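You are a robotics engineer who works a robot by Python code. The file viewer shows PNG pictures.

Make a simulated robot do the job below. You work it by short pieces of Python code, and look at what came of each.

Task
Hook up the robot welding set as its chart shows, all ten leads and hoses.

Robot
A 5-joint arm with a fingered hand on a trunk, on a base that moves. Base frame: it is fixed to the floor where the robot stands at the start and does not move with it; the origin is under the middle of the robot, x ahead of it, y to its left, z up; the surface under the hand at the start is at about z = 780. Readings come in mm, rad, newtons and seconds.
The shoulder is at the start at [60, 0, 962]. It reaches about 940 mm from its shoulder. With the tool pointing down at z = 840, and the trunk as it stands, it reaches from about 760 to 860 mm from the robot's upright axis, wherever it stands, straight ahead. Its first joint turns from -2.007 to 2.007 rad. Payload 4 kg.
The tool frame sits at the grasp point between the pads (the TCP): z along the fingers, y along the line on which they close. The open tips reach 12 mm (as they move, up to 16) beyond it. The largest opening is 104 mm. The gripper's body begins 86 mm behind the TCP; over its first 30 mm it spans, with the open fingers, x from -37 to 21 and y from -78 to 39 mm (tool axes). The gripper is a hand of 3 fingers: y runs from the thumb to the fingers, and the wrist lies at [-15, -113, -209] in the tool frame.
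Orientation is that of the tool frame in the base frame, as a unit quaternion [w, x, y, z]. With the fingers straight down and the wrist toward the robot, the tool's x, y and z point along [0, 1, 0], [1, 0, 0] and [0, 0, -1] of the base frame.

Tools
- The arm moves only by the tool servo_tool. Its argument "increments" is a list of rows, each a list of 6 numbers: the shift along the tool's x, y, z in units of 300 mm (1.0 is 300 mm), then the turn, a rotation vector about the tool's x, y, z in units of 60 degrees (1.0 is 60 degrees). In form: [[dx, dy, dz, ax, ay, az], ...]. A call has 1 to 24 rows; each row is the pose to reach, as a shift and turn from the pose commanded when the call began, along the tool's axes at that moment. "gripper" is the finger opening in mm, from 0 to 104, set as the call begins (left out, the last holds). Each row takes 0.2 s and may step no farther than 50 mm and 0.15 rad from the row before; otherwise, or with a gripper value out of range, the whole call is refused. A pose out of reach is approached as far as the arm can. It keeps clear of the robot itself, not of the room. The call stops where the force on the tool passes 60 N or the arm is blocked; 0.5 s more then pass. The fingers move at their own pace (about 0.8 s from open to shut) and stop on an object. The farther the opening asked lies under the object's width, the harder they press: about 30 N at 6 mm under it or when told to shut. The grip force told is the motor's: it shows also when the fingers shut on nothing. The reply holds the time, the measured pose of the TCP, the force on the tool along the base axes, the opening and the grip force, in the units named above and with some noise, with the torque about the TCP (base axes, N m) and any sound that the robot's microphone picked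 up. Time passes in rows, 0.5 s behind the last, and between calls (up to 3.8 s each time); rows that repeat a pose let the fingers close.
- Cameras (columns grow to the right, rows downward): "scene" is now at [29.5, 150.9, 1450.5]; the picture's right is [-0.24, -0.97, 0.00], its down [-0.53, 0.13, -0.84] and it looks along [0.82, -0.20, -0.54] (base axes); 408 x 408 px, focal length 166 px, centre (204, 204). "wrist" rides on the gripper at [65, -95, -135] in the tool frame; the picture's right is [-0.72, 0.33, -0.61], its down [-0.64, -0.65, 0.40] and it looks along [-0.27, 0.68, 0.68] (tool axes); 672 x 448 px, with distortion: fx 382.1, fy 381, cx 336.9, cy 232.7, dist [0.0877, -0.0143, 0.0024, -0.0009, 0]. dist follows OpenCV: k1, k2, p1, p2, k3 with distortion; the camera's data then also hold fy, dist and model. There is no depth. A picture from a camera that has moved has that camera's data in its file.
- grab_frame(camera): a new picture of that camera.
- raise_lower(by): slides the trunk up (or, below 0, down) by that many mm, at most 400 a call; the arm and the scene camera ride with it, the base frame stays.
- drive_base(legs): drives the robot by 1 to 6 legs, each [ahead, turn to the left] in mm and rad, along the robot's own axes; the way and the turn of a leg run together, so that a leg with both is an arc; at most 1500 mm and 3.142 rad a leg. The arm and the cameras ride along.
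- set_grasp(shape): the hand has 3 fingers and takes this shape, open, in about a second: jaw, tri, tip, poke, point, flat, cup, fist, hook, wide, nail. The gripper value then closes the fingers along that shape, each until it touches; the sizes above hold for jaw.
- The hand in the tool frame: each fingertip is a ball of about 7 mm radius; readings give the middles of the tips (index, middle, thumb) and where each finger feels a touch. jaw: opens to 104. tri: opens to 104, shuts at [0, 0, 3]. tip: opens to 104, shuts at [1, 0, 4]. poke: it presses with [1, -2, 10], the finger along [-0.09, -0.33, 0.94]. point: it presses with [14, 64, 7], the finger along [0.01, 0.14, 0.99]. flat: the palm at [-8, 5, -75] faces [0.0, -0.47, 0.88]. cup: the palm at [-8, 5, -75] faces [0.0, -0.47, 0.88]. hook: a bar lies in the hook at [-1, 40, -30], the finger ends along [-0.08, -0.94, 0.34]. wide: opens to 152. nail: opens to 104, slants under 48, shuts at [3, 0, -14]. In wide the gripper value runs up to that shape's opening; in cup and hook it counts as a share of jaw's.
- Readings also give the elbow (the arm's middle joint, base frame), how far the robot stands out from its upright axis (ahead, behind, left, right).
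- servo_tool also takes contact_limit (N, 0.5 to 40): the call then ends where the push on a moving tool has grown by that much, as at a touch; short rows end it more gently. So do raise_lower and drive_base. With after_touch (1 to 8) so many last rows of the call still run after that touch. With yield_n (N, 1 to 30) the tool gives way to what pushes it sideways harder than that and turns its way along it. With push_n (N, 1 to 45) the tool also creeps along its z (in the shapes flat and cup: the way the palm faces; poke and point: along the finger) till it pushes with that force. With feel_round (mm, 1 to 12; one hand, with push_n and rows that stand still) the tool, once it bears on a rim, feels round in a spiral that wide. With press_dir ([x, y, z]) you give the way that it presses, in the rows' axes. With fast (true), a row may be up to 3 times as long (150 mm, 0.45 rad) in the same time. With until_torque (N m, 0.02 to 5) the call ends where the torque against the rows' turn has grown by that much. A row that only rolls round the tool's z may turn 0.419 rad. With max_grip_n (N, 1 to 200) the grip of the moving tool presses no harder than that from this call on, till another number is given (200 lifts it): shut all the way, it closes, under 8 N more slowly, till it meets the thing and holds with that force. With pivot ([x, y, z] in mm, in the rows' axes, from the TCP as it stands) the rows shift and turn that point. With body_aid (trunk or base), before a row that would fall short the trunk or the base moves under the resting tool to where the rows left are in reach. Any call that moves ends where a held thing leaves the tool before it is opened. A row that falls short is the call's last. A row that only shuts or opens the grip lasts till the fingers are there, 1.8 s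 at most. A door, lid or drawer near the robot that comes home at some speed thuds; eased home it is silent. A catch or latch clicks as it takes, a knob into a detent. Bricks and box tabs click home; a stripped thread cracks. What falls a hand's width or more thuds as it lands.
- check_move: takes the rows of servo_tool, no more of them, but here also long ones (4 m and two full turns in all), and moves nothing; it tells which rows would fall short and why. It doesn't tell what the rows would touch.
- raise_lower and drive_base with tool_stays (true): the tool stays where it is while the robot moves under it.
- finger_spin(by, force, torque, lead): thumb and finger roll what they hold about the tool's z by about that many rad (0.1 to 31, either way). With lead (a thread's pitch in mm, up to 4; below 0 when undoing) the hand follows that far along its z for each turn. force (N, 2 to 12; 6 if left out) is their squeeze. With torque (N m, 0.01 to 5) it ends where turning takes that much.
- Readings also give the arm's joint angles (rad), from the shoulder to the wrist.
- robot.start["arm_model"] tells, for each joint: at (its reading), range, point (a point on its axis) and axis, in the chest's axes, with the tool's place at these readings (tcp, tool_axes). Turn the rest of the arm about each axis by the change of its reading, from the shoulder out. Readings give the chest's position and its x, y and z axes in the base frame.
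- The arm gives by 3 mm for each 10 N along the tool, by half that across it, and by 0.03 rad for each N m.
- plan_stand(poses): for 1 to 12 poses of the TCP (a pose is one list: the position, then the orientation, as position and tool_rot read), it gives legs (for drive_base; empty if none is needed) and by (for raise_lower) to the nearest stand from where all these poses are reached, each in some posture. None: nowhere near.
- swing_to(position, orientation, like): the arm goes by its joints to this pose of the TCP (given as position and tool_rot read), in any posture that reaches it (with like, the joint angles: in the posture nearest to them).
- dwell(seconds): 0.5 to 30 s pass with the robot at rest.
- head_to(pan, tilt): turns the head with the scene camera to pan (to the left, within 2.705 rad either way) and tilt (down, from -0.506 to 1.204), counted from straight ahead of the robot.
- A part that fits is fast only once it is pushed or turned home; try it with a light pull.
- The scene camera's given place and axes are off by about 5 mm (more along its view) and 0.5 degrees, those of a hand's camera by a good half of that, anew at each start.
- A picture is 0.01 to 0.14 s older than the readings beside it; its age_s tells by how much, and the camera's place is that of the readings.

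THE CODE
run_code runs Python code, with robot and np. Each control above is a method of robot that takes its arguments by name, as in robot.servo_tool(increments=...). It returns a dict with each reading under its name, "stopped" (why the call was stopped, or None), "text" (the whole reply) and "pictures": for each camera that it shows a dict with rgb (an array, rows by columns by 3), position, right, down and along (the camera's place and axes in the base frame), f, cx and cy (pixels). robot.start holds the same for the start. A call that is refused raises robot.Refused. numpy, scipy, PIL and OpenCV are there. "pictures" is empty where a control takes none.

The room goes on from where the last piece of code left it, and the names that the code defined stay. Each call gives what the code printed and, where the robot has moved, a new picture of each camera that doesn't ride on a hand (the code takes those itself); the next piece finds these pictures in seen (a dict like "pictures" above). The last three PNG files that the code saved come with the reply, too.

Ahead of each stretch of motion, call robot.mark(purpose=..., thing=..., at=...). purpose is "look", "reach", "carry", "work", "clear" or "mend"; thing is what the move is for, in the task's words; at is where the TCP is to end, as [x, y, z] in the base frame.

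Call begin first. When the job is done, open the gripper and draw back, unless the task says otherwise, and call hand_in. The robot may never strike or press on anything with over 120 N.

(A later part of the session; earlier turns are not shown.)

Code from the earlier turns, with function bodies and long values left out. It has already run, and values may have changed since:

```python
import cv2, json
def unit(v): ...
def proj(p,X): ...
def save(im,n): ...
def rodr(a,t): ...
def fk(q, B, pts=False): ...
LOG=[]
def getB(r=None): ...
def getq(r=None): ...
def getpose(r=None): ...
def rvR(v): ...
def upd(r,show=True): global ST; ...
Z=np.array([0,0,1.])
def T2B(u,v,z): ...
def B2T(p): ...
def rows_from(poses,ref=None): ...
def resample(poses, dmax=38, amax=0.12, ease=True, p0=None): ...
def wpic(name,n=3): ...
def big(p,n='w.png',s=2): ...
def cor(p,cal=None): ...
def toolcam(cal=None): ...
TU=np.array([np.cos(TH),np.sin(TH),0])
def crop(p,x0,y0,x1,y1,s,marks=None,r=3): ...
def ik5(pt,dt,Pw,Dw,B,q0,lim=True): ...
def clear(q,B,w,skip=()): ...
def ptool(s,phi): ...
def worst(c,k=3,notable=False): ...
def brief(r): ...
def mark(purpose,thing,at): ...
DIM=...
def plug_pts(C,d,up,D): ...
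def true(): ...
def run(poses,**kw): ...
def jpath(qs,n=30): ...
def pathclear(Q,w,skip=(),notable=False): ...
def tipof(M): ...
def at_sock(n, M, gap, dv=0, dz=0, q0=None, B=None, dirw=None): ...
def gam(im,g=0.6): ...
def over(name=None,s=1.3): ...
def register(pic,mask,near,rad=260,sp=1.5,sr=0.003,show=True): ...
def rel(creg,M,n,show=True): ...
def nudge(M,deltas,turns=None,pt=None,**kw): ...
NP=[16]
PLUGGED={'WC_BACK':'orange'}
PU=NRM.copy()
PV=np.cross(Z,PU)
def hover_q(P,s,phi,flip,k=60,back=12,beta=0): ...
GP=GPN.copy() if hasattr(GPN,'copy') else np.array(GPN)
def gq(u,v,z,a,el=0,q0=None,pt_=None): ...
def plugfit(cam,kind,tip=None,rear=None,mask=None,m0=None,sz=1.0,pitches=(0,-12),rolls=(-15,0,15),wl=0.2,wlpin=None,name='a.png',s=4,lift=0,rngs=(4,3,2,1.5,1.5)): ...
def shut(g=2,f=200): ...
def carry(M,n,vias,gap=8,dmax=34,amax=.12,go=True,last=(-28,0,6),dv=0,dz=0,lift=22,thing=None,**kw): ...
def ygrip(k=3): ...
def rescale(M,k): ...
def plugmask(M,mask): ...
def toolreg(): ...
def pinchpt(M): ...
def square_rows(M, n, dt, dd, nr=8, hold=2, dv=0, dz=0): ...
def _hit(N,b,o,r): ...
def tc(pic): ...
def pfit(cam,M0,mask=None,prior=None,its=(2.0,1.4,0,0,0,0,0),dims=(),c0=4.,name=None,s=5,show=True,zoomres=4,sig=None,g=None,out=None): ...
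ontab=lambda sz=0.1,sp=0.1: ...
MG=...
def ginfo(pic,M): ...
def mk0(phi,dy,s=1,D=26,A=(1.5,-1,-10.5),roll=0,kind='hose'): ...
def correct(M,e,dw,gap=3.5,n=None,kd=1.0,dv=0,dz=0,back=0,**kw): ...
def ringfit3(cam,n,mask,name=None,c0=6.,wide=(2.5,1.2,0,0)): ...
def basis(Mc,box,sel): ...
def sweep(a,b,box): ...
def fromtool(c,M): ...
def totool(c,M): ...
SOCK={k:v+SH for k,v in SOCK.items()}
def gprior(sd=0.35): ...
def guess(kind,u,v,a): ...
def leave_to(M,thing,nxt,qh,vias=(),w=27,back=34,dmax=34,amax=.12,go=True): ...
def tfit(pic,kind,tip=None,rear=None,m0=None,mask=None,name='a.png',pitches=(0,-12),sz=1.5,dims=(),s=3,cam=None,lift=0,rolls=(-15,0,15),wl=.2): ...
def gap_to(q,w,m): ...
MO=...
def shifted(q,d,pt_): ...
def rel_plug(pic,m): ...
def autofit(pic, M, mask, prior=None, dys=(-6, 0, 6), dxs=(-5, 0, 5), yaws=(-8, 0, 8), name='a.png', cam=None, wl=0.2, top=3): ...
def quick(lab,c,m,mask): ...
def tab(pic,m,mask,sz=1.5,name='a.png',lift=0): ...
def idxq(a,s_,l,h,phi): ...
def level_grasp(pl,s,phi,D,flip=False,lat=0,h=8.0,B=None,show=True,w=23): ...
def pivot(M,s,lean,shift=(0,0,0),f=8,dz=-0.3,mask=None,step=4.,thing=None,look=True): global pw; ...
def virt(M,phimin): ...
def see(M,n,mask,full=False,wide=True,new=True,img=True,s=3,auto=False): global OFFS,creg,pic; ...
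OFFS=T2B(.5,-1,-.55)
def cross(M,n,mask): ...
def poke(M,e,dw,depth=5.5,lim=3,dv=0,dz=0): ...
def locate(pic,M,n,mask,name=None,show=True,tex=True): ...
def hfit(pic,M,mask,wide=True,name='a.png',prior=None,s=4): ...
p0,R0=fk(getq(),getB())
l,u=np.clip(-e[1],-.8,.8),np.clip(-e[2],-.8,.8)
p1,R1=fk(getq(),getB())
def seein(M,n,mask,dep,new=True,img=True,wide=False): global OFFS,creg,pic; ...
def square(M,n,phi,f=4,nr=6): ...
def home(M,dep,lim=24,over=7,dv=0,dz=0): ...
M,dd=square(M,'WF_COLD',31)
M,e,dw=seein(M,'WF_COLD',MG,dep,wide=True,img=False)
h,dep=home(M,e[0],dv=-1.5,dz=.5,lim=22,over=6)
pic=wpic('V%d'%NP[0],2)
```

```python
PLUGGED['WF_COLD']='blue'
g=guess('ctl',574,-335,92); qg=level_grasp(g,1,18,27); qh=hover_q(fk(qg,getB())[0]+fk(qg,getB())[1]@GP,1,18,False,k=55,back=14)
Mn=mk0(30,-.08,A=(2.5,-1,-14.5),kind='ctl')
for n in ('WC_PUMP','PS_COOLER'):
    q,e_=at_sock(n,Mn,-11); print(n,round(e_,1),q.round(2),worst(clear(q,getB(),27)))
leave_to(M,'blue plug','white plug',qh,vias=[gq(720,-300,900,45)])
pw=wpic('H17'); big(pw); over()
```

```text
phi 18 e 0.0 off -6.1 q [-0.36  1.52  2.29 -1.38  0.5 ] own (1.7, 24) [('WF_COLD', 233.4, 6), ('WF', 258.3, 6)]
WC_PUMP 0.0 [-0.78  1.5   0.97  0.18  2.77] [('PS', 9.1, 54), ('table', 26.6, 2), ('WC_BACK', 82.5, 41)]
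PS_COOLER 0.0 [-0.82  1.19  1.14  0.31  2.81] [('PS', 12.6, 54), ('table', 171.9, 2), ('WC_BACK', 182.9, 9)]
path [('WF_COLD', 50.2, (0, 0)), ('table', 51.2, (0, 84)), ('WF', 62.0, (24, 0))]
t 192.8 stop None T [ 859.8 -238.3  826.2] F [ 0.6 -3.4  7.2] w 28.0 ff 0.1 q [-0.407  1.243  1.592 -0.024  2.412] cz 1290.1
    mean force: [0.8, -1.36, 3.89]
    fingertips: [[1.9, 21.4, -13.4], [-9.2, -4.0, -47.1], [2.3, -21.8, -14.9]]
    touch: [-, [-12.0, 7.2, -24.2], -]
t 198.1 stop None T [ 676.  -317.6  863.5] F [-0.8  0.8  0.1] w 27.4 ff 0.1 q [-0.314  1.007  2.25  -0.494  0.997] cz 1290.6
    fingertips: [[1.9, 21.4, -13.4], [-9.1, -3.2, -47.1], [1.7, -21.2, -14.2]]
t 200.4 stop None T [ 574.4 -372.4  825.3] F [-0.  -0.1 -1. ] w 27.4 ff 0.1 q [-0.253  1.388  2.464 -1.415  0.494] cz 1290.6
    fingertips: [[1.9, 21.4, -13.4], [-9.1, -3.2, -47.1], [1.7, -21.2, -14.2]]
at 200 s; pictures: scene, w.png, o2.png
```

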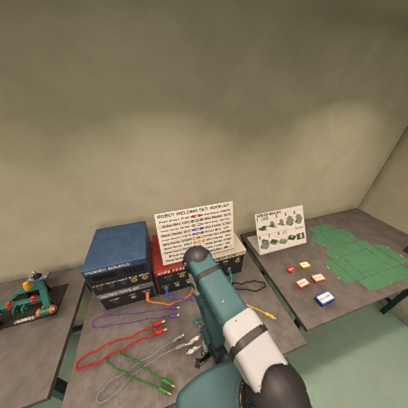

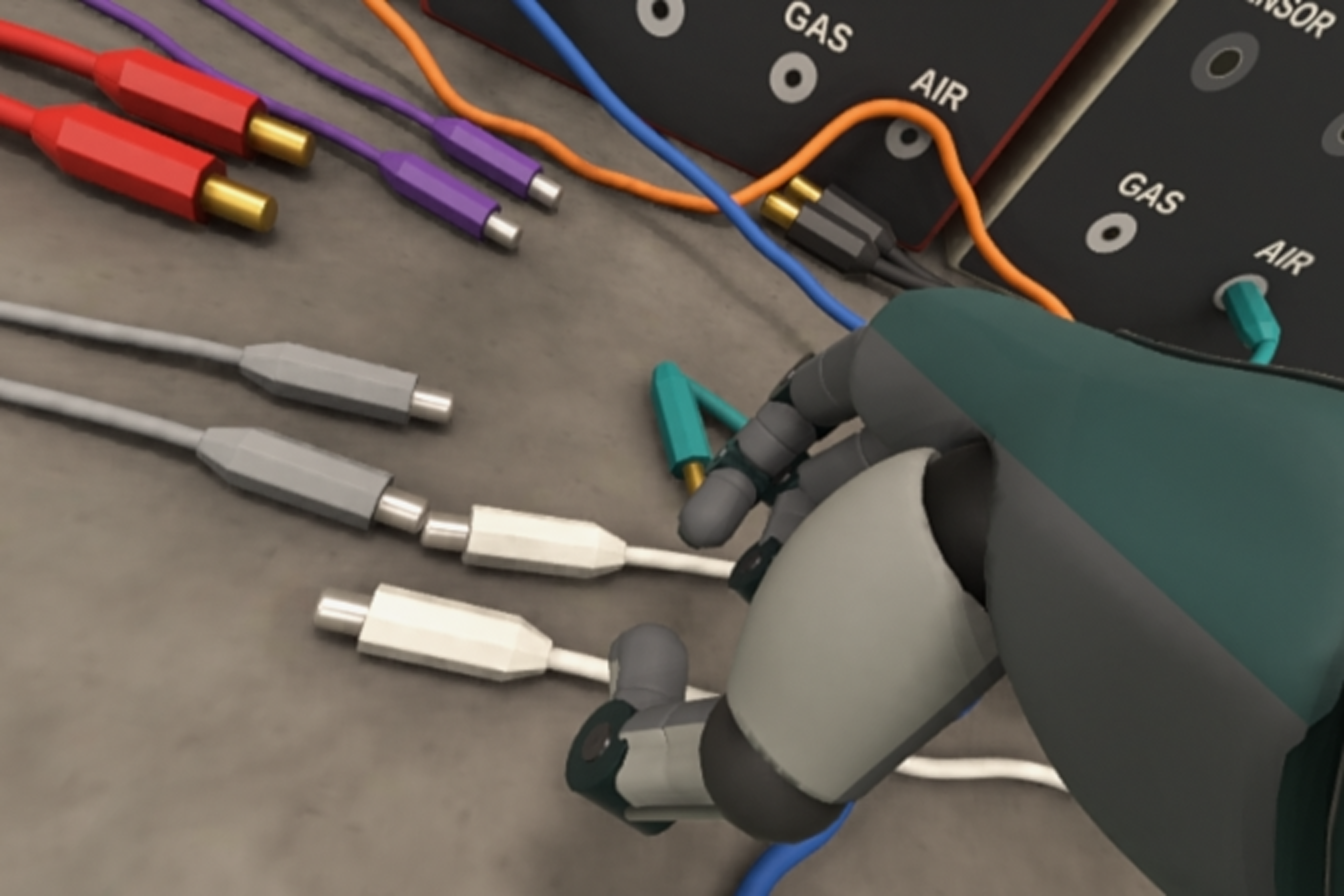

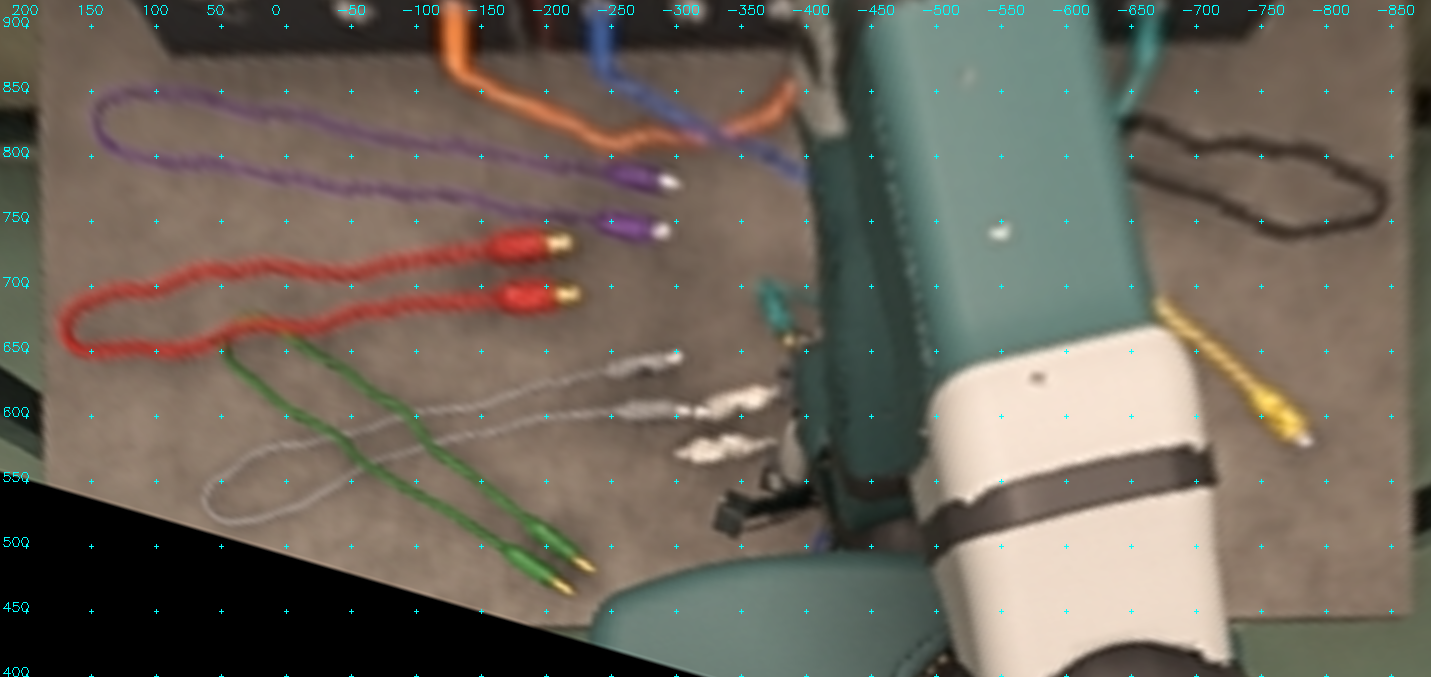

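```python
cr=register(pw,MO,SOCK['WF_GAS'],rad=260)
def nocable(mask,m,c,r=5):
    mk_=mask.copy(); x=proj(c,[m[0]-m[1]*(m[3]['L']+m[3]['Lt']+3.5)])[0]; cv2.circle(mk_,(int(x[0]),int(x[1])),int(r*382/np.linalg.norm(m[0]-c['position'])),0,-1); return mk_
res={}
for nm,kind,tip,rear in (('wB','ctl',(316,608),(550,657)),('wA','ctl',(423,530),(626,555)),('gB','ctl',(420,516),(203,440)),('gA','ctl',(447,408),(244,355)),('rB','pow',(268,214),(38,122)),('rA','pow',(305,151),(103,68)),('pB','ctl',(513,237),(383,160))):
    m=plugfit(cr,kind,tip,rear,mask=MO,name=None,pitches=(0,),wl=1.0 if nm[0] in 'wg' else .2); mk_=nocable(MO,m,cr)
    for k in range(2): m,cost=pfit(cr,m,mk_,prior=ontab(.05,.3),dims=('W','L','Lt','Wr','Dp','Lp'),its=(1.4,1.,0,0,0,0),name={'wB':'a.png','rB':'b.png','gB':'c.png'}.get(nm),s=3,show=False)
    print(nm,{k:round(float(v),2) for k,v in m[3].items()},'cost',round(cost,2)); res[nm]=m
```

```text
reg [0.8 0.8 0.7] [-0.01 -0.31 -0.29] sd [0.3 0.  0.1] 9480 2.5
plug mid [ 572.3 -327.3  787.7] low -0.6 ang 95.8 pitch 0.4 roll -2 err 0.27 scores [376, 375, 171]
wB {'W': 15.66, 'L': 36.25, 'Lt': 9.99, 'Wr': 7.97, 'Dp': 9.18, 'Lp': 11.25, 'ch': 0.5} cost 0.71
plug mid [ 608.  -340.7  787. ] low -1.1 ang 104.1 pitch -0.0 roll -1 err 0.28 scores [211, 77, 77]
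wA {'W': 15.38, 'L': 36.14, 'Lt': 9.8, 'Wr': 7.93, 'Dp': 8.9, 'Lp': 11.37, 'ch': 0.5} cost 0.68
plug mid [ 607.1 -273.8  781.5] low -6.7 ang -90.1 pitch 0.0 roll 1 err 0.11 scores [196, 196, 32]
gB {'W': 15.34, 'L': 36.25, 'Lt': 10.08, 'Wr': 7.59, 'Dp': 9.07, 'Lp': 11.13, 'ch': 0.5} cost 0.47
plug mid [ 639.2 -269.4  786.5] low -1.6 ang -80.2 pitch -0.0 roll -1 err 0.31 scores [223, 223, 222]
gA {'W': 14.99, 'L': 37.35, 'Lt': 8.99, 'Wr': 7.5, 'Dp': 8.8, 'Lp': 10.87, 'ch': 0.5} cost 0.43
plug mid [ 685.3 -189.   795.7] low 4.7 ang -89.6 pitch 1.8 roll 1 err 0.21 scores [317, 317, 132]
rB {'W': 21.22, 'L': 36.22, 'Lt': 10.71, 'Wr': 9.92, 'Dp': 11.59, 'Lp': 17.57, 'ch': 0.5} cost 0.62
plug mid [ 730.1 -178.4  790.7] low 0.1 ang -85.1 pitch 0.1 roll 2 err 0.16 scores [267, 262, 69]
rA {'W': 22.15, 'L': 36.4, 'Lt': 10.19, 'Wr': 11.22, 'Dp': 13.31, 'Lp': 17.38, 'ch': 0.5} cost 0.99
plug mid [ 750.  -260.4  784.9] low -4.1 ang -97.6 pitch -2.3 roll 2 err 0.18 scores [189, 188, 187]
pB {'W': 17.36, 'L': 35.8, 'Lt': 10.31, 'Wr': 9.49, 'Dp': 9.48, 'Lp': 11.77, 'ch': 0.5} cost 0.56
at 200 s; pictures: a.png, c.png, b.png
```

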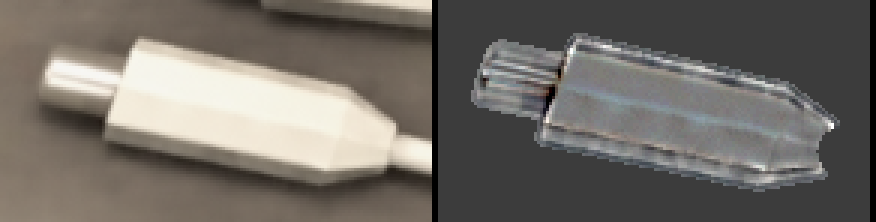

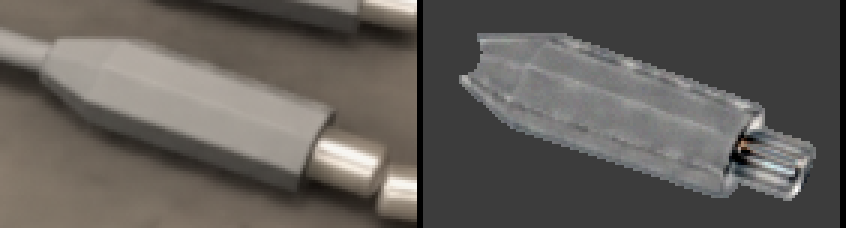

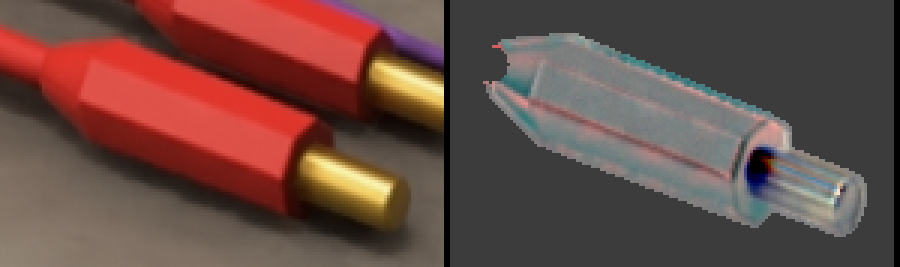

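```python
DIM['ctl']={'W':15.5,'L':36.3,'Lt':10.0,'Wr':7.9,'Dp':9.05,'Lp':11.25,'ch':.5}
DIM['pow']={'W':21.3,'L':36.3,'Lt':10.4,'Wr':10.5,'Dp':12.0,'Lp':17.4,'ch':.5}
c=cor(pw); sh=lambda m:fromtool(c,totool(cr,m))
pl=sh(res['wB'][:3]+(DIM['ctl'],)); nb=sh(res['wA'][:3]+(DIM['ctl'],)); print(B2T(pl[0]),B2T(nb[0]))
for phi in (10,14,18):
    for D in (27,24):
        q=level_grasp(pl,1,phi,D,lat=1.5,w=23); print('    nb',gap_to(q,23,nb))
```

```text
[ 568.675 -309.801  788.839] [ 601.264 -323.218  788.495]
phi 10 e 0.0 off 1.6 q [-0.41  1.48  2.3  -1.3   0.28] own (2.4, 0) [('WF_COLD', 231.0, 6), ('WF', 262.7, 6)]
    nb (-7.9, 2)
phi 10 e 0.0 off 2.2 q [-0.42  1.47  2.3  -1.3   0.28] own (2.5, 0) [('WF_COLD', 230.2, 6), ('WF', 263.1, 6)]
    nb (-8.0, 2)
phi 14 e 0.0 off -3.7 q [-0.4   1.5   2.3  -1.34  0.39] own (2.5, 0) [('WF_COLD', 232.5, 6), ('WF', 262.2, 6)]
    nb (-7.7, 2)
phi 14 e 0.0 off -3.1 q [-0.41  1.5   2.3  -1.34  0.39] own (2.2, 14) [('WF_COLD', 231.6, 6), ('WF', 262.5, 6)]
    nb (-7.8, 2)
phi 18 e 0.0 off -8.6 q [-0.39  1.52  2.29 -1.38  0.5 ] own (2.3, 0) [('WF_COLD', 234.6, 6), ('WF', 262.4, 6)]
    nb (-7.3, 2)
phi 18 e 0.0 off -8.0 q [-0.4   1.52  2.29 -1.38  0.5 ] own (1.5, 14) [('WF_COLD', 233.5, 6), ('WF', 262.6, 6)]
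    nb (-7.5, 2)
at 200 s; pictures: none, as the robot has not moved
```

```python
def low_entry(pl,s,phi,D,D0,thing,w=23,flip=False,lat=0,lim=4,h=8.0,up=1.8,pre=()):
    B=getB(); pt=ptool(s,phi)[0]; qg=level_grasp(pl,s,phi,D,flip=flip,lat=lat,h=h,w=w); d=unit(pl[1]*[1,1,0])
    qs=list(pre)+[shifted(qg,d*(D-D0)*1.08+Z*14,pt),shifted(qg,d*(D-D0)*.95+Z*(up+.7),pt),shifted(qg,d*(D-D0)*.15+Z*up,pt),shifted(qg,-Z*1.5,pt)]
    P_,Q=jpath(qs); mark('reach',thing,fk(qg,B)[0]); k=30*(len(pre)+1)
    rows=resample(P_[:k+1],12,.06,ease=False)+resample(P_[k:],5,.05)
    r=run(rows,gripper=w,contact_limit=lim); print('left',B2T(fk(qg,B)[0]-true()[0]).round(1)); return qg
def check_close(pl,mask,mg,s=1,force=False):
    global pw
    NP[0]+=1; pw=wpic('H%d'%NP[0]); pl=tab(pw,pl,mask,name=None); Mt=rel_plug(pw,pl); A=Mt[0]-Mt[1]*((Mt[0]-GP)@Mt[1])
    ok=abs(A[1]+.7)<4.5 and A[2]<-11 and abs(Mt[1][1])<.15 and 22<(Mt[0]-GP)@Mt[1]<31
    if not(ok or force): save(crop(pw,200,220,420,448,3),'b.png'); print('NOT CLOSED'); return pl,None
    shut(); NP[0]+=1; pw=wpic('G%d'%NP[0],4); M=autofit(pw,Mt,mg,prior=gprior(),dys=(-3,3),dxs=(-2,2),yaws=(-6,6),top=2); ginfo(pw,M); return pl,M
qg=low_entry(pl,1,13,27,62,'white plug',lat=1.5,w=24)
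pl,M=check_close(pl,MO,MG)
```

```text
phi 13 e 0.0 off -2.4 q [-0.4   1.49  2.3  -1.33  0.37] own (3.0, 0) [('WF_COLD', 231.8, 6), ('WF', 262.0, 6)]
t 203.9 stop stopped in row 15: the force on the tool changed by as much as was asked; the commanded pose now lies on the row's line, as far along as the tool got T [ 577.5 -368.1  791.4] F [0.7 0.2 1.4] w 23.9 ff 0.1 q [-0.293  1.799  2.21  -1.998  0.216] cz 1290.5
    fingertips: [[1.5, 20.1, -13.4], [-9.2, -4.3, -46.8], [2.9, -20.3, -15.5]]
    touch: [-, -, [-1.2, -44.6, -12.1]]
    stopped in row 15: the force on the tool changed by as much as was asked; the commanded pose now lies on the row's line, as far along as the tool got
left [ -6.4  32.8 -16.1]
   costs [np.float64(0.74), np.float64(0.75), np.float64(0.78)] 0.73
   mid [ 570.3 -329.5  789.4] low 1.2 ang 97.8 pitch 1.2
   A [-0.6 -2.3  1.5] tips [  2.2  -0.1 -14.4] touch [0. 0. 0.] D 59.8 phi 9.5 yaw -4.9 tip [69.3 -6.6 13.2]
NOT CLOSED
at 204 s; pictures: scene, b.png
```

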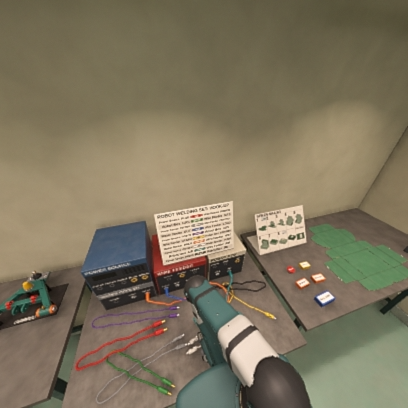

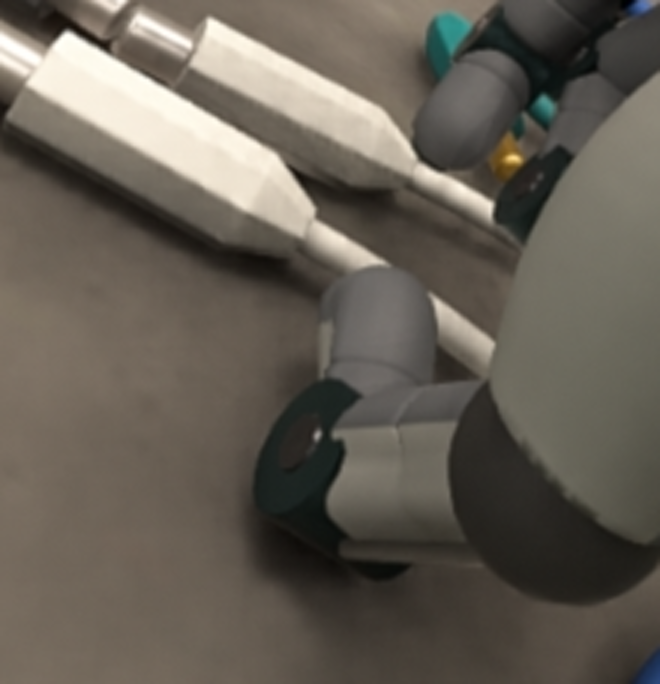

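```python
def lshift(q,d,s,phi):
    B=getB(); p,R=fk(q,B); return ik5(GP,ptool(s,phi)[1],p+R@GP+d,Z,B,q)[0]
def low_entry(pl,s,phi,D,D0,thing,w=23,flip=False,lat=0,lim=4,h=8.0,up=1.8,zin=14):
    B=getB(); qg=level_grasp(pl,s,phi,D,flip=flip,lat=lat,h=h,w=w); d=unit(pl[1]*[1,1,0])
    qs=[lshift(qg,x,s,phi) for x in (d*(D-D0)*1.04+Z*zin,d*(D-D0)*.95+Z*(up+.7),d*(D-D0)*.15+Z*up,-Z*1.5)]
    P_,Q=jpath(qs); mark('reach',thing,fk(qg,B)[0]); print(pathclear(Q[:95],w))
    r=run(resample(P_[:31],12,.1,ease=False)+resample(P_[30:],5,.05),gripper=w,contact_limit=lim); print('left',B2T(fk(qg,B)[0]-true()[0]).round(1)); return qg
qg=low_entry(pl,1,12,27,60,'white plug',lat=1.5,w=24,zin=12)
pl,M=check_close(pl,MO,MG)
```

```text
phi 12 e 0.0 off -2.8 q [-0.4   1.48  2.3  -1.32  0.34] own (3.0, 0) [('WF_COLD', 231.5, 6), ('WF', 262.4, 6)]
[('table', 3.9, (0, 94)), ('WF_COLD', 237.6, (6, 38)), ('WF', 247.9, (67, 0))]
t 208.0 stop None T [ 572.3 -335.1  773.7] F [-0.5 -0.2  2.2] w 23.8 ff 0.2 q [-0.398  1.494  2.297 -1.333  0.339] cz 1290.7
    fingertips: [[2.5, 19.0, -13.1], [-9.2, -4.3, -46.8], [1.5, -18.6, -14.6]]
    touch: [-, -, [-2.9, -21.9, -7.5]]
left [-1.8 -1.2  2.6]
   costs [np.float64(0.9), np.float64(1.01), np.float64(1.25)] 0.81
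   mid [ 570.9 -317.7  787.3] low -0.5 ang 98.5 pitch -0.1
   A [  2.2   1.3 -14.5] tips [  2.    0.2 -13.8] touch [0. 0. 0.] D 37.8 phi 12.1 yaw -1.6 tip [50.1 -1.7 -4.1]
NOT CLOSED
at 208 s; pictures: scene, b.png
```

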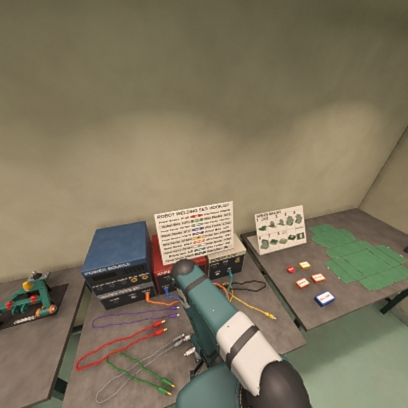

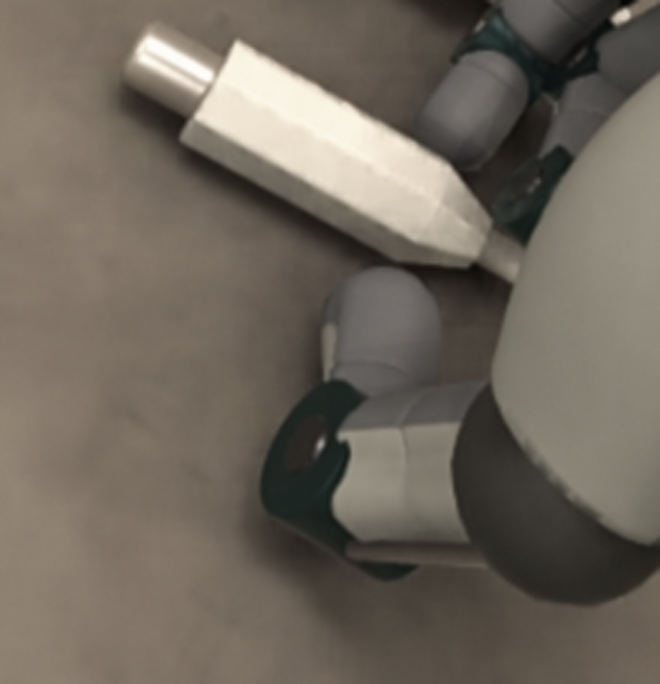

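```python
def reseat(pl,s,phi,D,thing,w=None,flip=False,lat=0,up=2.5,h=8.0,lim=4):
    B=getB(); qg=level_grasp(pl,s,phi,D,flip=flip,lat=lat,h=h); q=getq()
    P_,Q=jpath([lshift(q,Z*up,s,phi),lshift(qg,Z*up*.8,s,phi),lshift(qg,-Z*1.2,s,phi)]); mark('reach',thing,fk(qg,B)[0]); kw={} if w is None else {'gripper':w}
    r=run(resample(P_,4,.05),contact_limit=lim,**kw); print('left',B2T(fk(qg,B)[0]-true()[0]).round(1))
reseat(pl,1,12,26,'white plug',lat=.5)
pl,M=check_close(pl,MO,MG)
```

```text
phi 12 e 0.0 off -1.2 q [-0.44  1.48  2.29 -1.3   0.34] own (2.6, 24) [('WF_COLD', 225.8, 6), ('WF', 261.3, 6)]
t 209.8 stop None T [ 571.4 -323.7  773.9] F [ 1.1 -1.3  2.9] w 25.5 ff 0.1 q [-0.436  1.48   2.292 -1.302  0.34 ] cz 1290.7
    fingertips: [[2.2, 20.0, -14.4], [-9.5, -3.9, -48.0], [1.7, -19.7, -15.9]]
    touch: [-, [-8.4, 3.7, -24.0], -]
left [1.7 1.2 0.2]
   costs [np.float64(0.8), np.float64(1.11), np.float64(1.31)] 0.79
   mid [ 569.9 -318.   788.9] low 1.0 ang 98.7 pitch 0.4
   A [  2.    0.6 -15.2] tips [  2.    0.2 -15.2] touch [0. 0. 0.] D 27.4 phi 11.6 yaw -0.3 tip [39.8 -0.4 -7.4]
t 211.8 stop None T [ 571.6 -323.6  773.7] F [ 0.6 -1.   3.8] w 13.5 ff 14.8 q [-0.436  1.48   2.292 -1.302  0.34 ] cz 1290.6
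    mean force: [0.08, -0.36, 2.51]
    fingertips: [[3.4, 12.7, -13.2], [-8.6, -3.5, -47.0], [1.4, -15.0, -15.0]]
    touch: [[2.4, 11.4, -10.3], -, [1.4, -9.7, -13.9]]
   costs [np.float64(0.86), np.float64(1.0)] 0.86
   A [  2.6   0.2 -14.5] tips [  2.4  -1.2 -14.1] touch [  1.9   0.9 -12.1] D 27.9 phi 9.8 yaw -0.1 tip [41.  -3.1 -7.8]
at 212 s; pictures: scene, a.png
```

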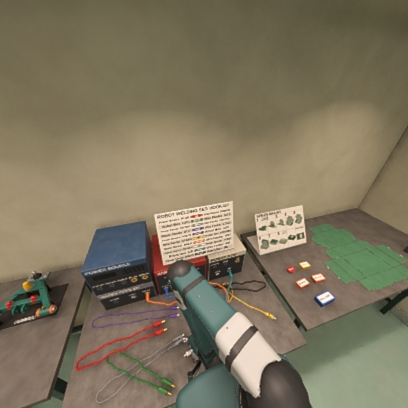

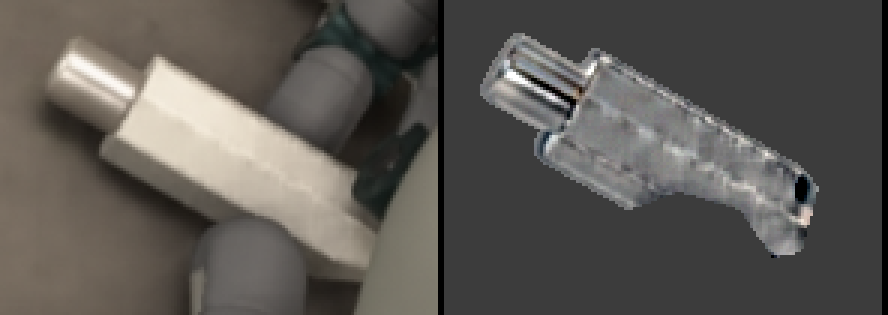

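```python
M=pivot(M,1,41,shift=-unit(np.cross(pl[1],Z))*6,mask=MG,thing='white plug',dz=-.3,step=5)
m,cost=pfit(tc(pw),M,MG,prior=gprior(.3),dims=('W','L','Dp','Lp'),its=(1,0,0,0,0,0,0),show=False); print({k:round(float(v),2) for k,v in m[3].items()}); ginfo(pw,m); over()
```

```text
t 213.6 stop None T [ 566.8 -318.2  775.6] F [ 0.7 -0.4  3.2] w 10.8 ff 7.7 q [-0.419  1.73   2.206 -1.714  0.965] cz 1290.6
    fingertips: [[2.9, 12.1, -14.8], [-9.4, -1.3, -59.1], [2.6, -13.3, -15.0]]
    touch: [[3.1, 8.3, -14.0], -, [3.6, -7.5, -13.4]]
t 214.5 stop None T [ 566.8 -318.2  775.4] F [ 0.8 -0.4  1.6] w 9.0 ff 13.6 q [-0.419  1.73   2.206 -1.714  0.963] cz 1290.6
    mean force: [0.53, -0.5, 1.71]
    fingertips: [[2.9, 11.2, -13.6], [-9.4, -1.3, -59.1], [2.6, -13.3, -15.0]]
    touch: [[3.6, 6.8, -13.0], -, [4.2, -8.6, -14.4]]
   costs [np.float64(0.72), np.float64(0.84)] 0.71
   A [  3.6  -0.9 -15.7] tips [  2.8  -1.1 -14.3] touch [  3.9  -0.9 -13.7] D 27.1 phi 31.0 yaw -0.9 tip [36.4 -3.   4.1]
{'W': 15.59, 'L': 36.32, 'Lt': 10.0, 'Wr': 7.9, 'Dp': 9.2, 'Lp': 11.33, 'ch': 0.5}
   A [  3.5  -0.8 -15.5] tips [  2.8  -1.1 -14.3] touch [  3.9  -0.9 -13.7] D 27.1 phi 31.3 yaw -0.6 tip [36.3 -2.7  4.5]
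at 214 s; pictures: scene, a.png, o2.png
```

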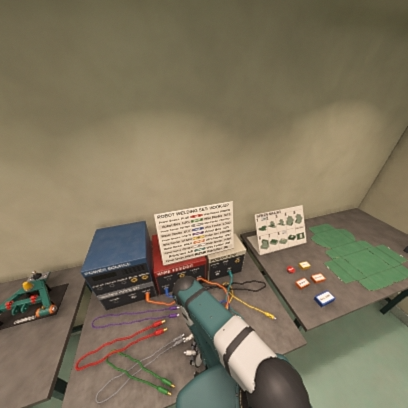

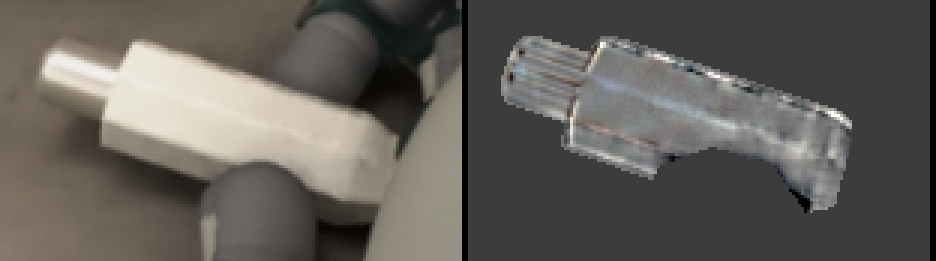

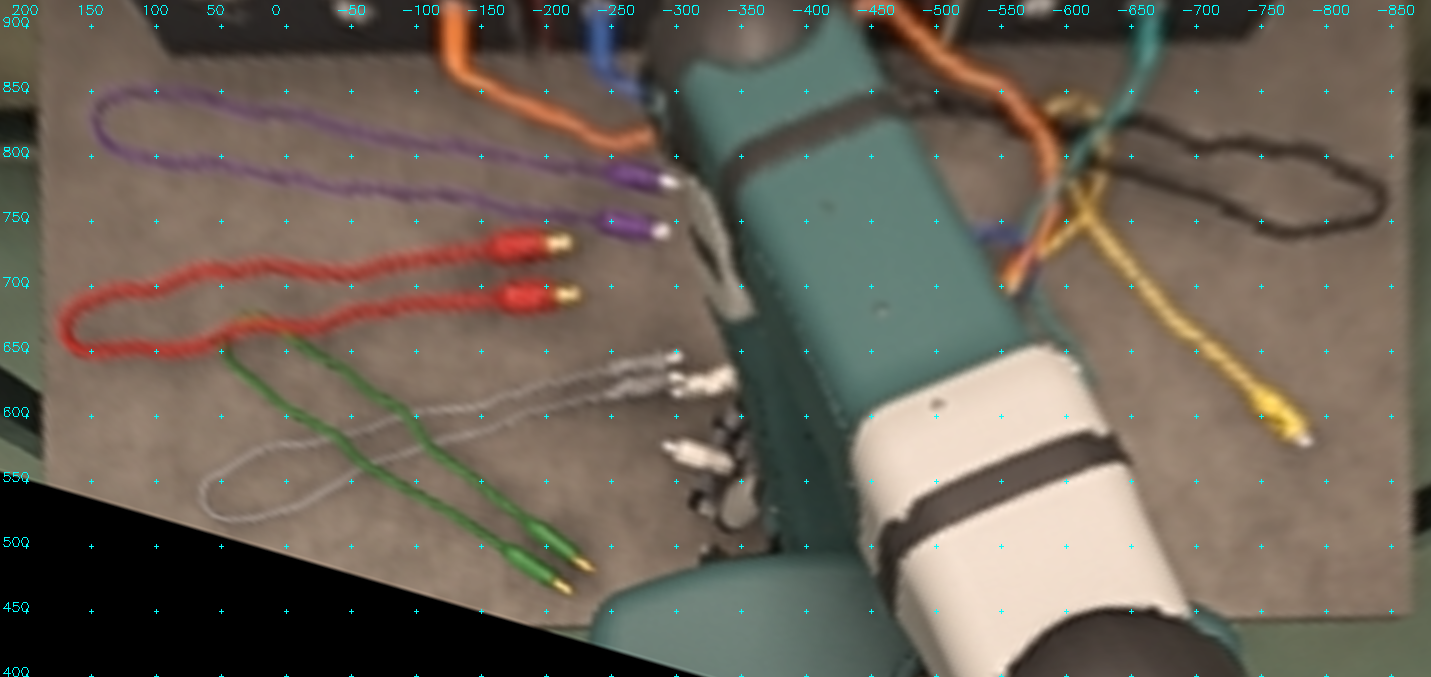

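```python
DIM['ctl'].update(W=15.55,Dp=9.15,Lp=11.3); M=M[:3]+(DIM['ctl'],)
carry(M,'WC_PUMP',[(610,-200,850,85),(700,-30,860,50)],gap=7,go=False)
carry(M,'WC_PUMP',[(610,-200,850,85),(700,-30,860,50)],gap=7,thing='white plug to water cooler PUMP',dmax=30,amax=.13)
OFFS=T2B(1,1.5,-.55)
M,e,dw=see(M,'WC_PUMP',MG,auto=True,full=True); over()
```

```text
rows 24 [('table', 28.0, (6, 120)), ('PS', 34.1, (54, 120)), ('WC_BACK', 88.8, (41, 120))] q range [-0.85  1.15  1.09 -1.73  0.92] [-0.42  1.73  2.31  0.04  2.84] home [('PS', 15.8, 54), ('table', 28.5, 6)]
[[571.0, -289.0, 815.0], [594.0, -277.0, 834.0], [614.0, -255.0, 846.0], [625.0, -227.0, 854.0], [620.0, -206.0, 855.0], [603.0, -197.0, 846.0], [596.0, -181.0, 836.0], [601.0, -158.0, 831.0], [612.0, -134.0, 829.0], [627.0, -109.0, 831.0], [644.0, -85.0, 836.0], [663.0, -62.0, 843.0], [686.0, -41.0, 853.0], [710.0, -24.0, 865.0], [732.0, -12.0, 872.0], [750.0, -3.0, 876.0], [767.0, 2.0, 876.0], [782.0, 7.0, 875.0], [795.0, 10.0, 871.0], [808.0, 13.0, 865.0], [822.0, 15.0, 858.0], [841.0, 24.0, 848.0], [863.0, 29.0, 844.0], [873.0, 27.0, 841.0]]
rows 24 [('table', 28.0, (6, 120)), ('PS', 34.1, (54, 120)), ('WC_BACK', 88.8, (41, 120))] q range [-0.85  1.15  1.09 -1.73  0.92] [-0.42  1.73  2.31  0.04  2.84] home [('PS', 15.8, 54), ('table', 28.5, 6)]
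t 219.7 stop None T [841.1  39.7 835.1] F [-0.2  0.6 -0.3] w 8.5 ff 13.0 q [-0.806  1.457  1.108  0.016  2.805] cz 1290.6
    fingertips: [[2.6, 11.3, -13.3], [-9.1, -3.5, -59.2], [2.6, -13.3, -15.0]]
    touch: [[2.7, 7.2, -13.7], -, [2.5, -9.5, -14.1]]
   costs [np.float64(1.08), np.float64(1.25)] 1.03
   cost 1.03 rounds 2   A [  3.5  -1.3 -16.3] tips [  2.6  -1.  -14.2] touch [  2.6  -1.2 -13.9] D 27.4 phi 23.6 yaw -4.6 tip [38.7 -5.5 -0.8]
   cam offset [ 1.1  3.  -0.8] ranges [ 0.5 -1.4  0.4] dr 0.09 ray [ 0.28  0.47 -0.84]
   tip(depth,left,up) [-6.6 -0.4  5.6] dir [-5.2  6.2]
at 220 s; pictures: scene, w.png, a.png, o2.png
```

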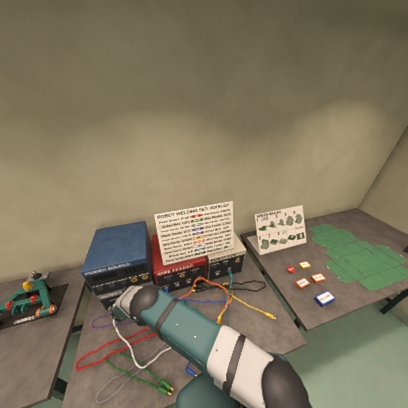

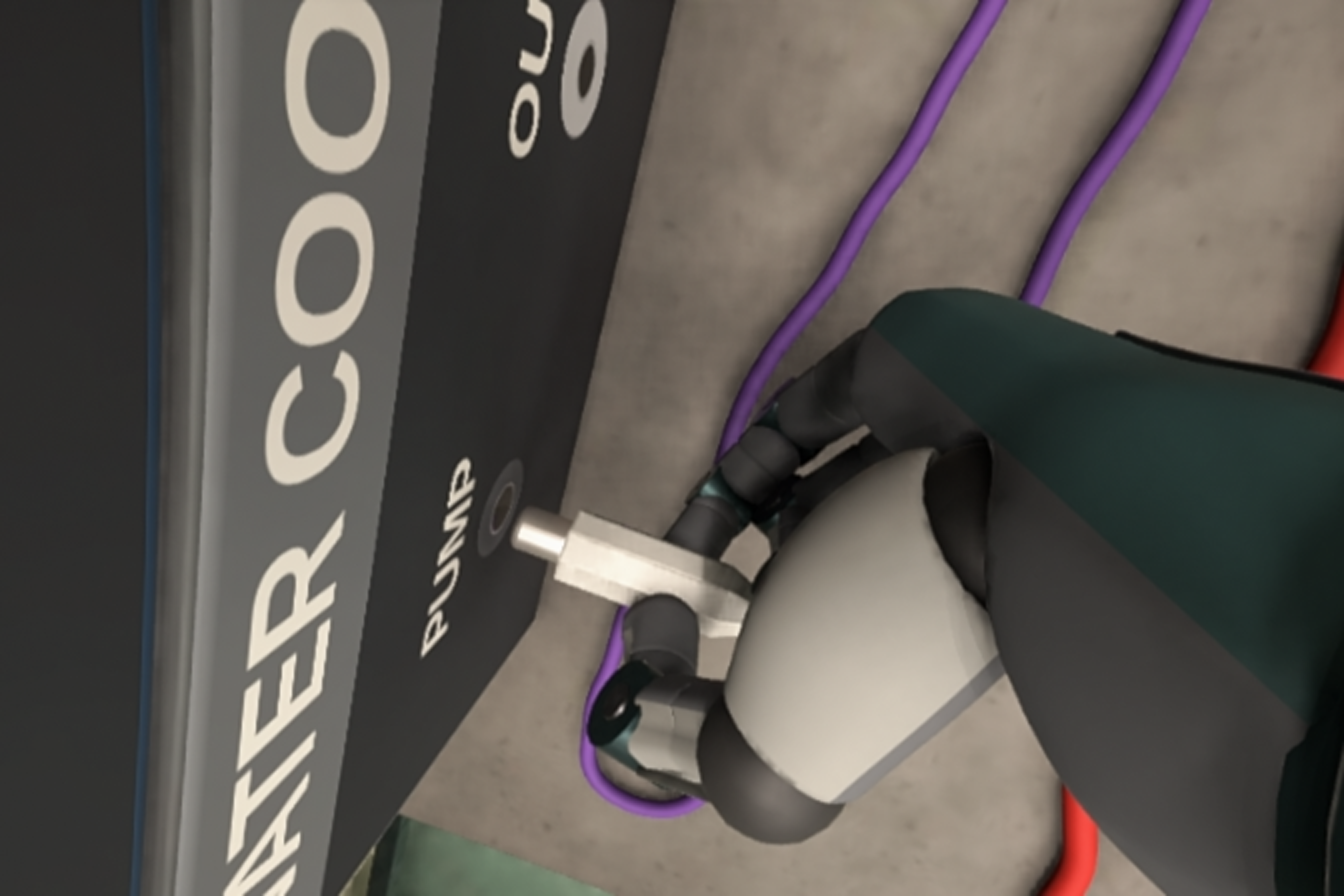

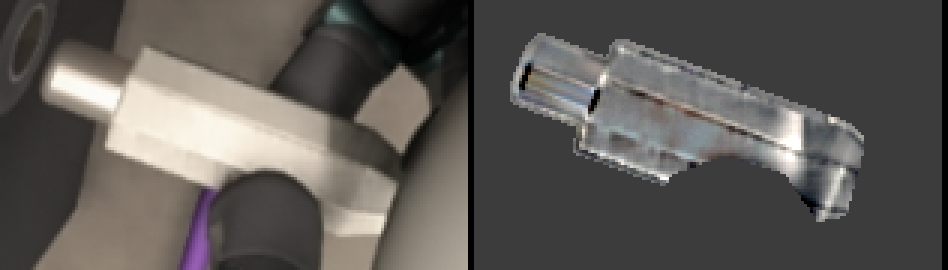

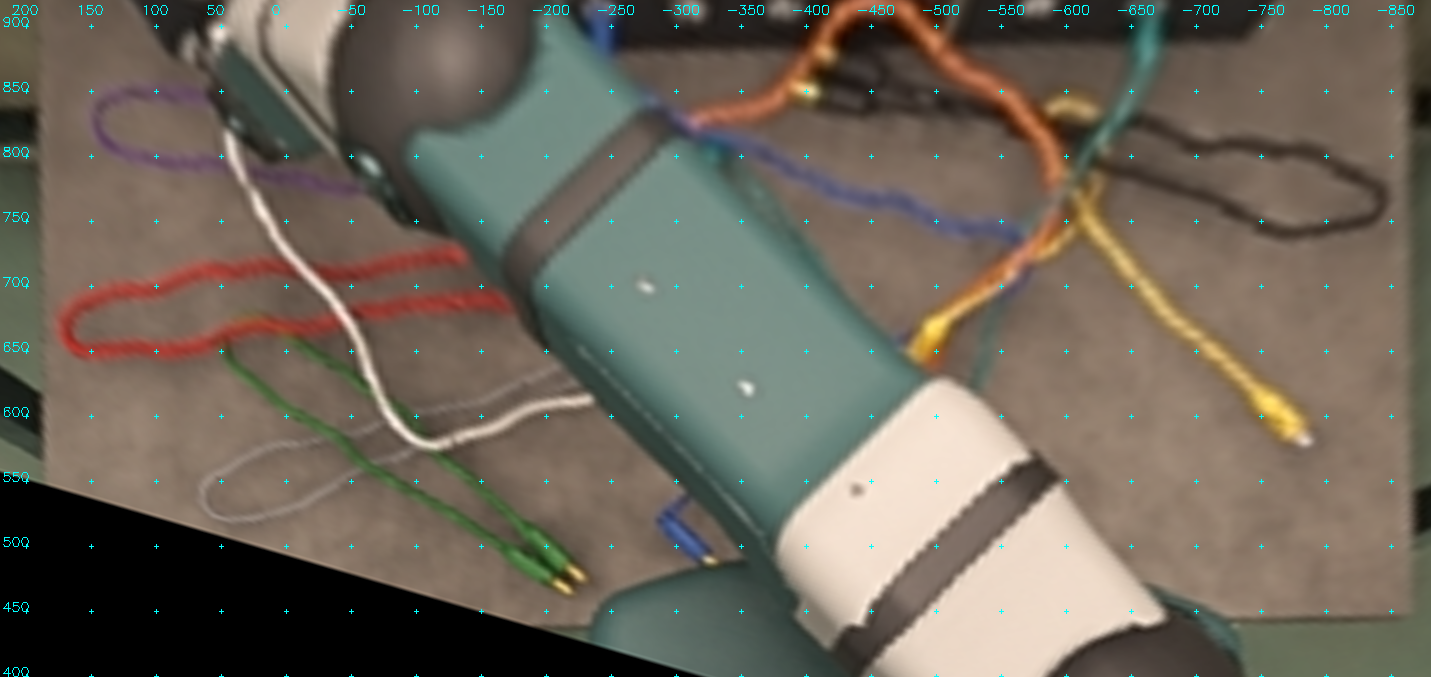

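```python
MF=MG.copy(); cv2.fillPoly(MF,[np.array([(335,240),(312,320),(420,400),(420,240)])],0)
for mk_,g_,c0_ in ((MF,1.35,4),(MF,2.2,6),(MG,2.2,6),(MF,1.,4)):
    m=M
    for k in range(3): m,cost=pfit(tc(pic),m,mk_,prior=gprior(),its=(0,)*5,g=g_,c0=c0_,show=False,name='a.png' if g_==2.2 and mk_ is MF else None,s=6,zoomres=2)
    print(g_,round(cost,2),end=''); ginfo(pic,m); rel(creg,m,'WC_PUMP')
locate(pic,M,'WC_PUMP',MG,name='b.png');
```

```text
1.35 0.84   A [  2.8  -0.8 -14.6] tips [  2.6  -1.  -14.2] touch [  2.6  -1.2 -13.9] D 27.4 phi 25.1 yaw -2.7 tip [37.7 -3.7  1.8]
   tip(depth,left,up) [-6.1  1.2  2.8] dir [-4.8  3.9]
2.2 0.83   A [  2.8  -0.7 -14.5] tips [  2.6  -1.  -14.2] touch [  2.6  -1.2 -13.9] D 27.2 phi 27.0 yaw -1.1 tip [37.  -2.6  3. ]
   tip(depth,left,up) [-6.2  2.1  1.2] dir [-3.7  1.8]
2.2 0.96   A [  3.4  -1.1 -15.9] tips [  2.6  -1.  -14.2] touch [  2.6  -1.2 -13.9] D 27.1 phi 25.2 yaw -3.4 tip [38.  -4.5  0.5]
   tip(depth,left,up) [-6.5  0.4  4. ] dir [-4.3  4.5]
1.0 0.74   A [  2.9  -0.8 -14.8] tips [  2.6  -1.  -14.2] touch [  2.6  -1.2 -13.9] D 27.4 phi 24.6 yaw -3.2 tip [37.9 -4.1  1.3]
   tip(depth,left,up) [-6.1  1.   3.3] dir [-5.   4.5]
   cam offset [ 1.1  3.1 -0.9] ranges [ 0.3 -1.3  0.5] dr 0.03 ray [ 0.28  0.47 -0.84]
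at 220 s; pictures: a.png, b.png
```

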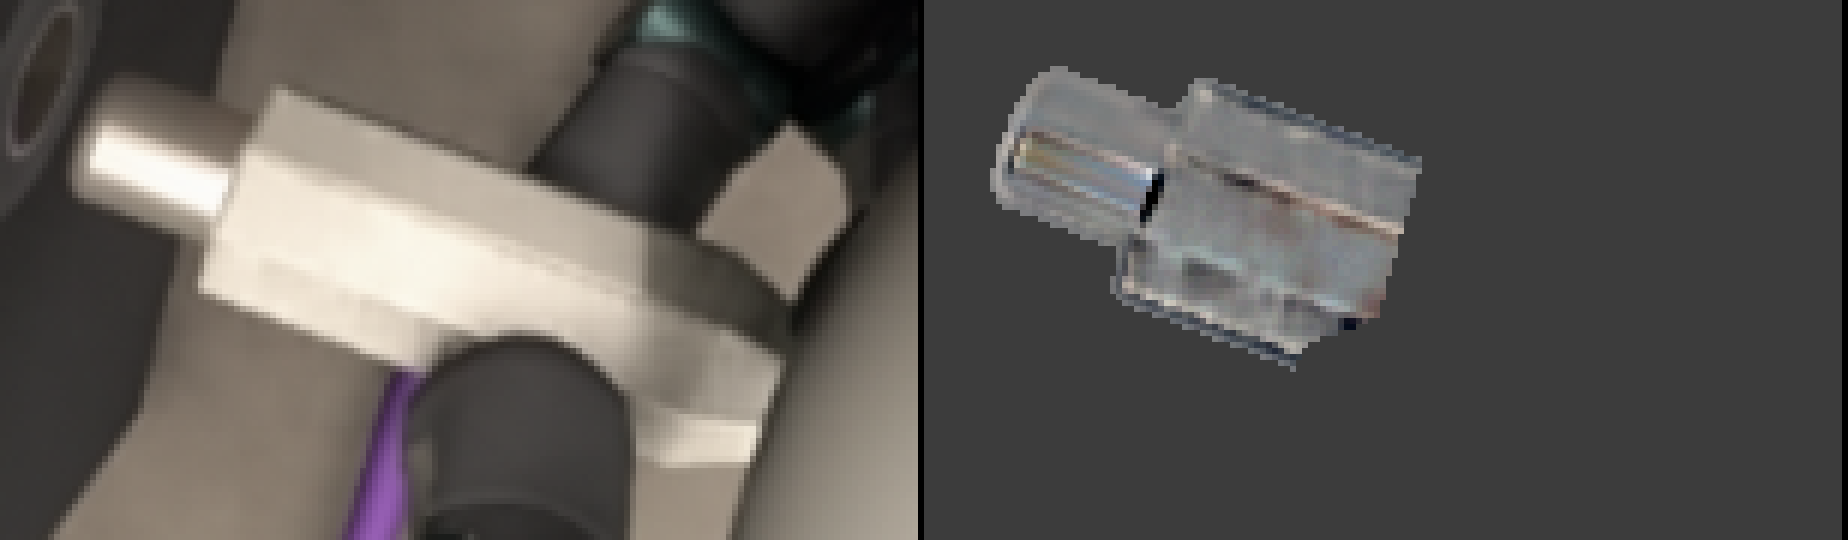

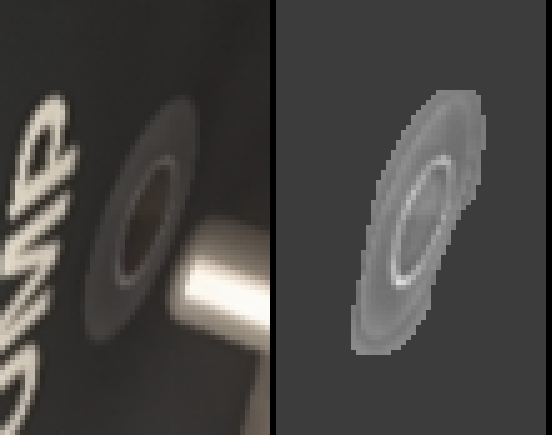

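```python
def gprior(sd=0.3,yaw=-1.2,sy=0.8):
    yt,ys=ygrip(); yg=(yt+.1+np.mean(ys))/2 if len(ys) else yt+.1; T=np.array(LOG[-1]['fingertips']); G=(T[0]+T[2])/2; pl_=unit(T[0]-T[2])
    return lambda m:np.array([((m[0]-m[1]*((m[0]-G)@m[1]))[1]-yg)/sd,(np.degrees(m[1]@pl_)-yaw*np.sign(m[1][0]))/sy])
m=M
for k in range(3): m,cost=pfit(tc(pic),m,MF,prior=gprior(),its=(0,)*5,g=1.8,c0=6,show=False)
M=m; ginfo(pic,M); p,R,e=rel(creg,M,'WC_PUMP'); d=R@M[1]; dw=np.degrees([d@PV,d[2]])
mark('work','white plug into water cooler PUMP',getpose()[0]+TU*18)
dep=poke(M,e,dw,depth=5)
M,e,dw=seein(M,'WC_PUMP',MF,dep) if dep>1.5 else see(M,'WC_PUMP',MF,wide=False)
```

```text
A [  2.8  -0.8 -14.6] tips [  2.6  -1.  -14.2] touch [  2.6  -1.2 -13.9] D 27.2 phi 26.6 yaw -1.4 tip [37.2 -2.9  2.6]
   tip(depth,left,up) [-6.2  1.9  1.6] dir [-3.9  2.2]
t 221.5 stop stopped in row 7: the force on the tool changed by as much as was asked; the commanded pose now lies on the row's line, as far along as the tool got T [846.2  37.5 831.7] F [-1.6  0.  -0.5] w 8.8 ff 18.0 q [-0.796  1.47   1.084  0.033  2.793] cz 1290.6
    fingertips: [[3.3, 10.9, -14.0], [-9.1, -3.5, -59.2], [2.6, -13.3, -15.0]]
    touch: [[3.2, 6.5, -14.1], -, [3.2, -8.9, -15.1]]
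    stopped in row 7: the force on the tool changed by as much as was asked; the commanded pose now lies on the row's line, as far along as the tool got
   now about [-0.2 -1.6 -1.1]
   cost 0.97 rounds 2   A [  3.2  -0.8 -14.8] tips [  3.   -1.2 -14.5] touch [  3.2  -1.2 -14.6] D 26.8 phi 27.2 yaw -0.4 tip [36.9 -2.8  2.6]
   cam offset [1.6 3.2 0.2] ranges [-0.8 -0.7  0.8] dr -0.06 ray [ 0.25  0.49 -0.84]
   tip(depth,left,up) [-0.4 -1.2 -1.6] dir [-3.5  1.8]
at 221 s; pictures: scene, a.png
```

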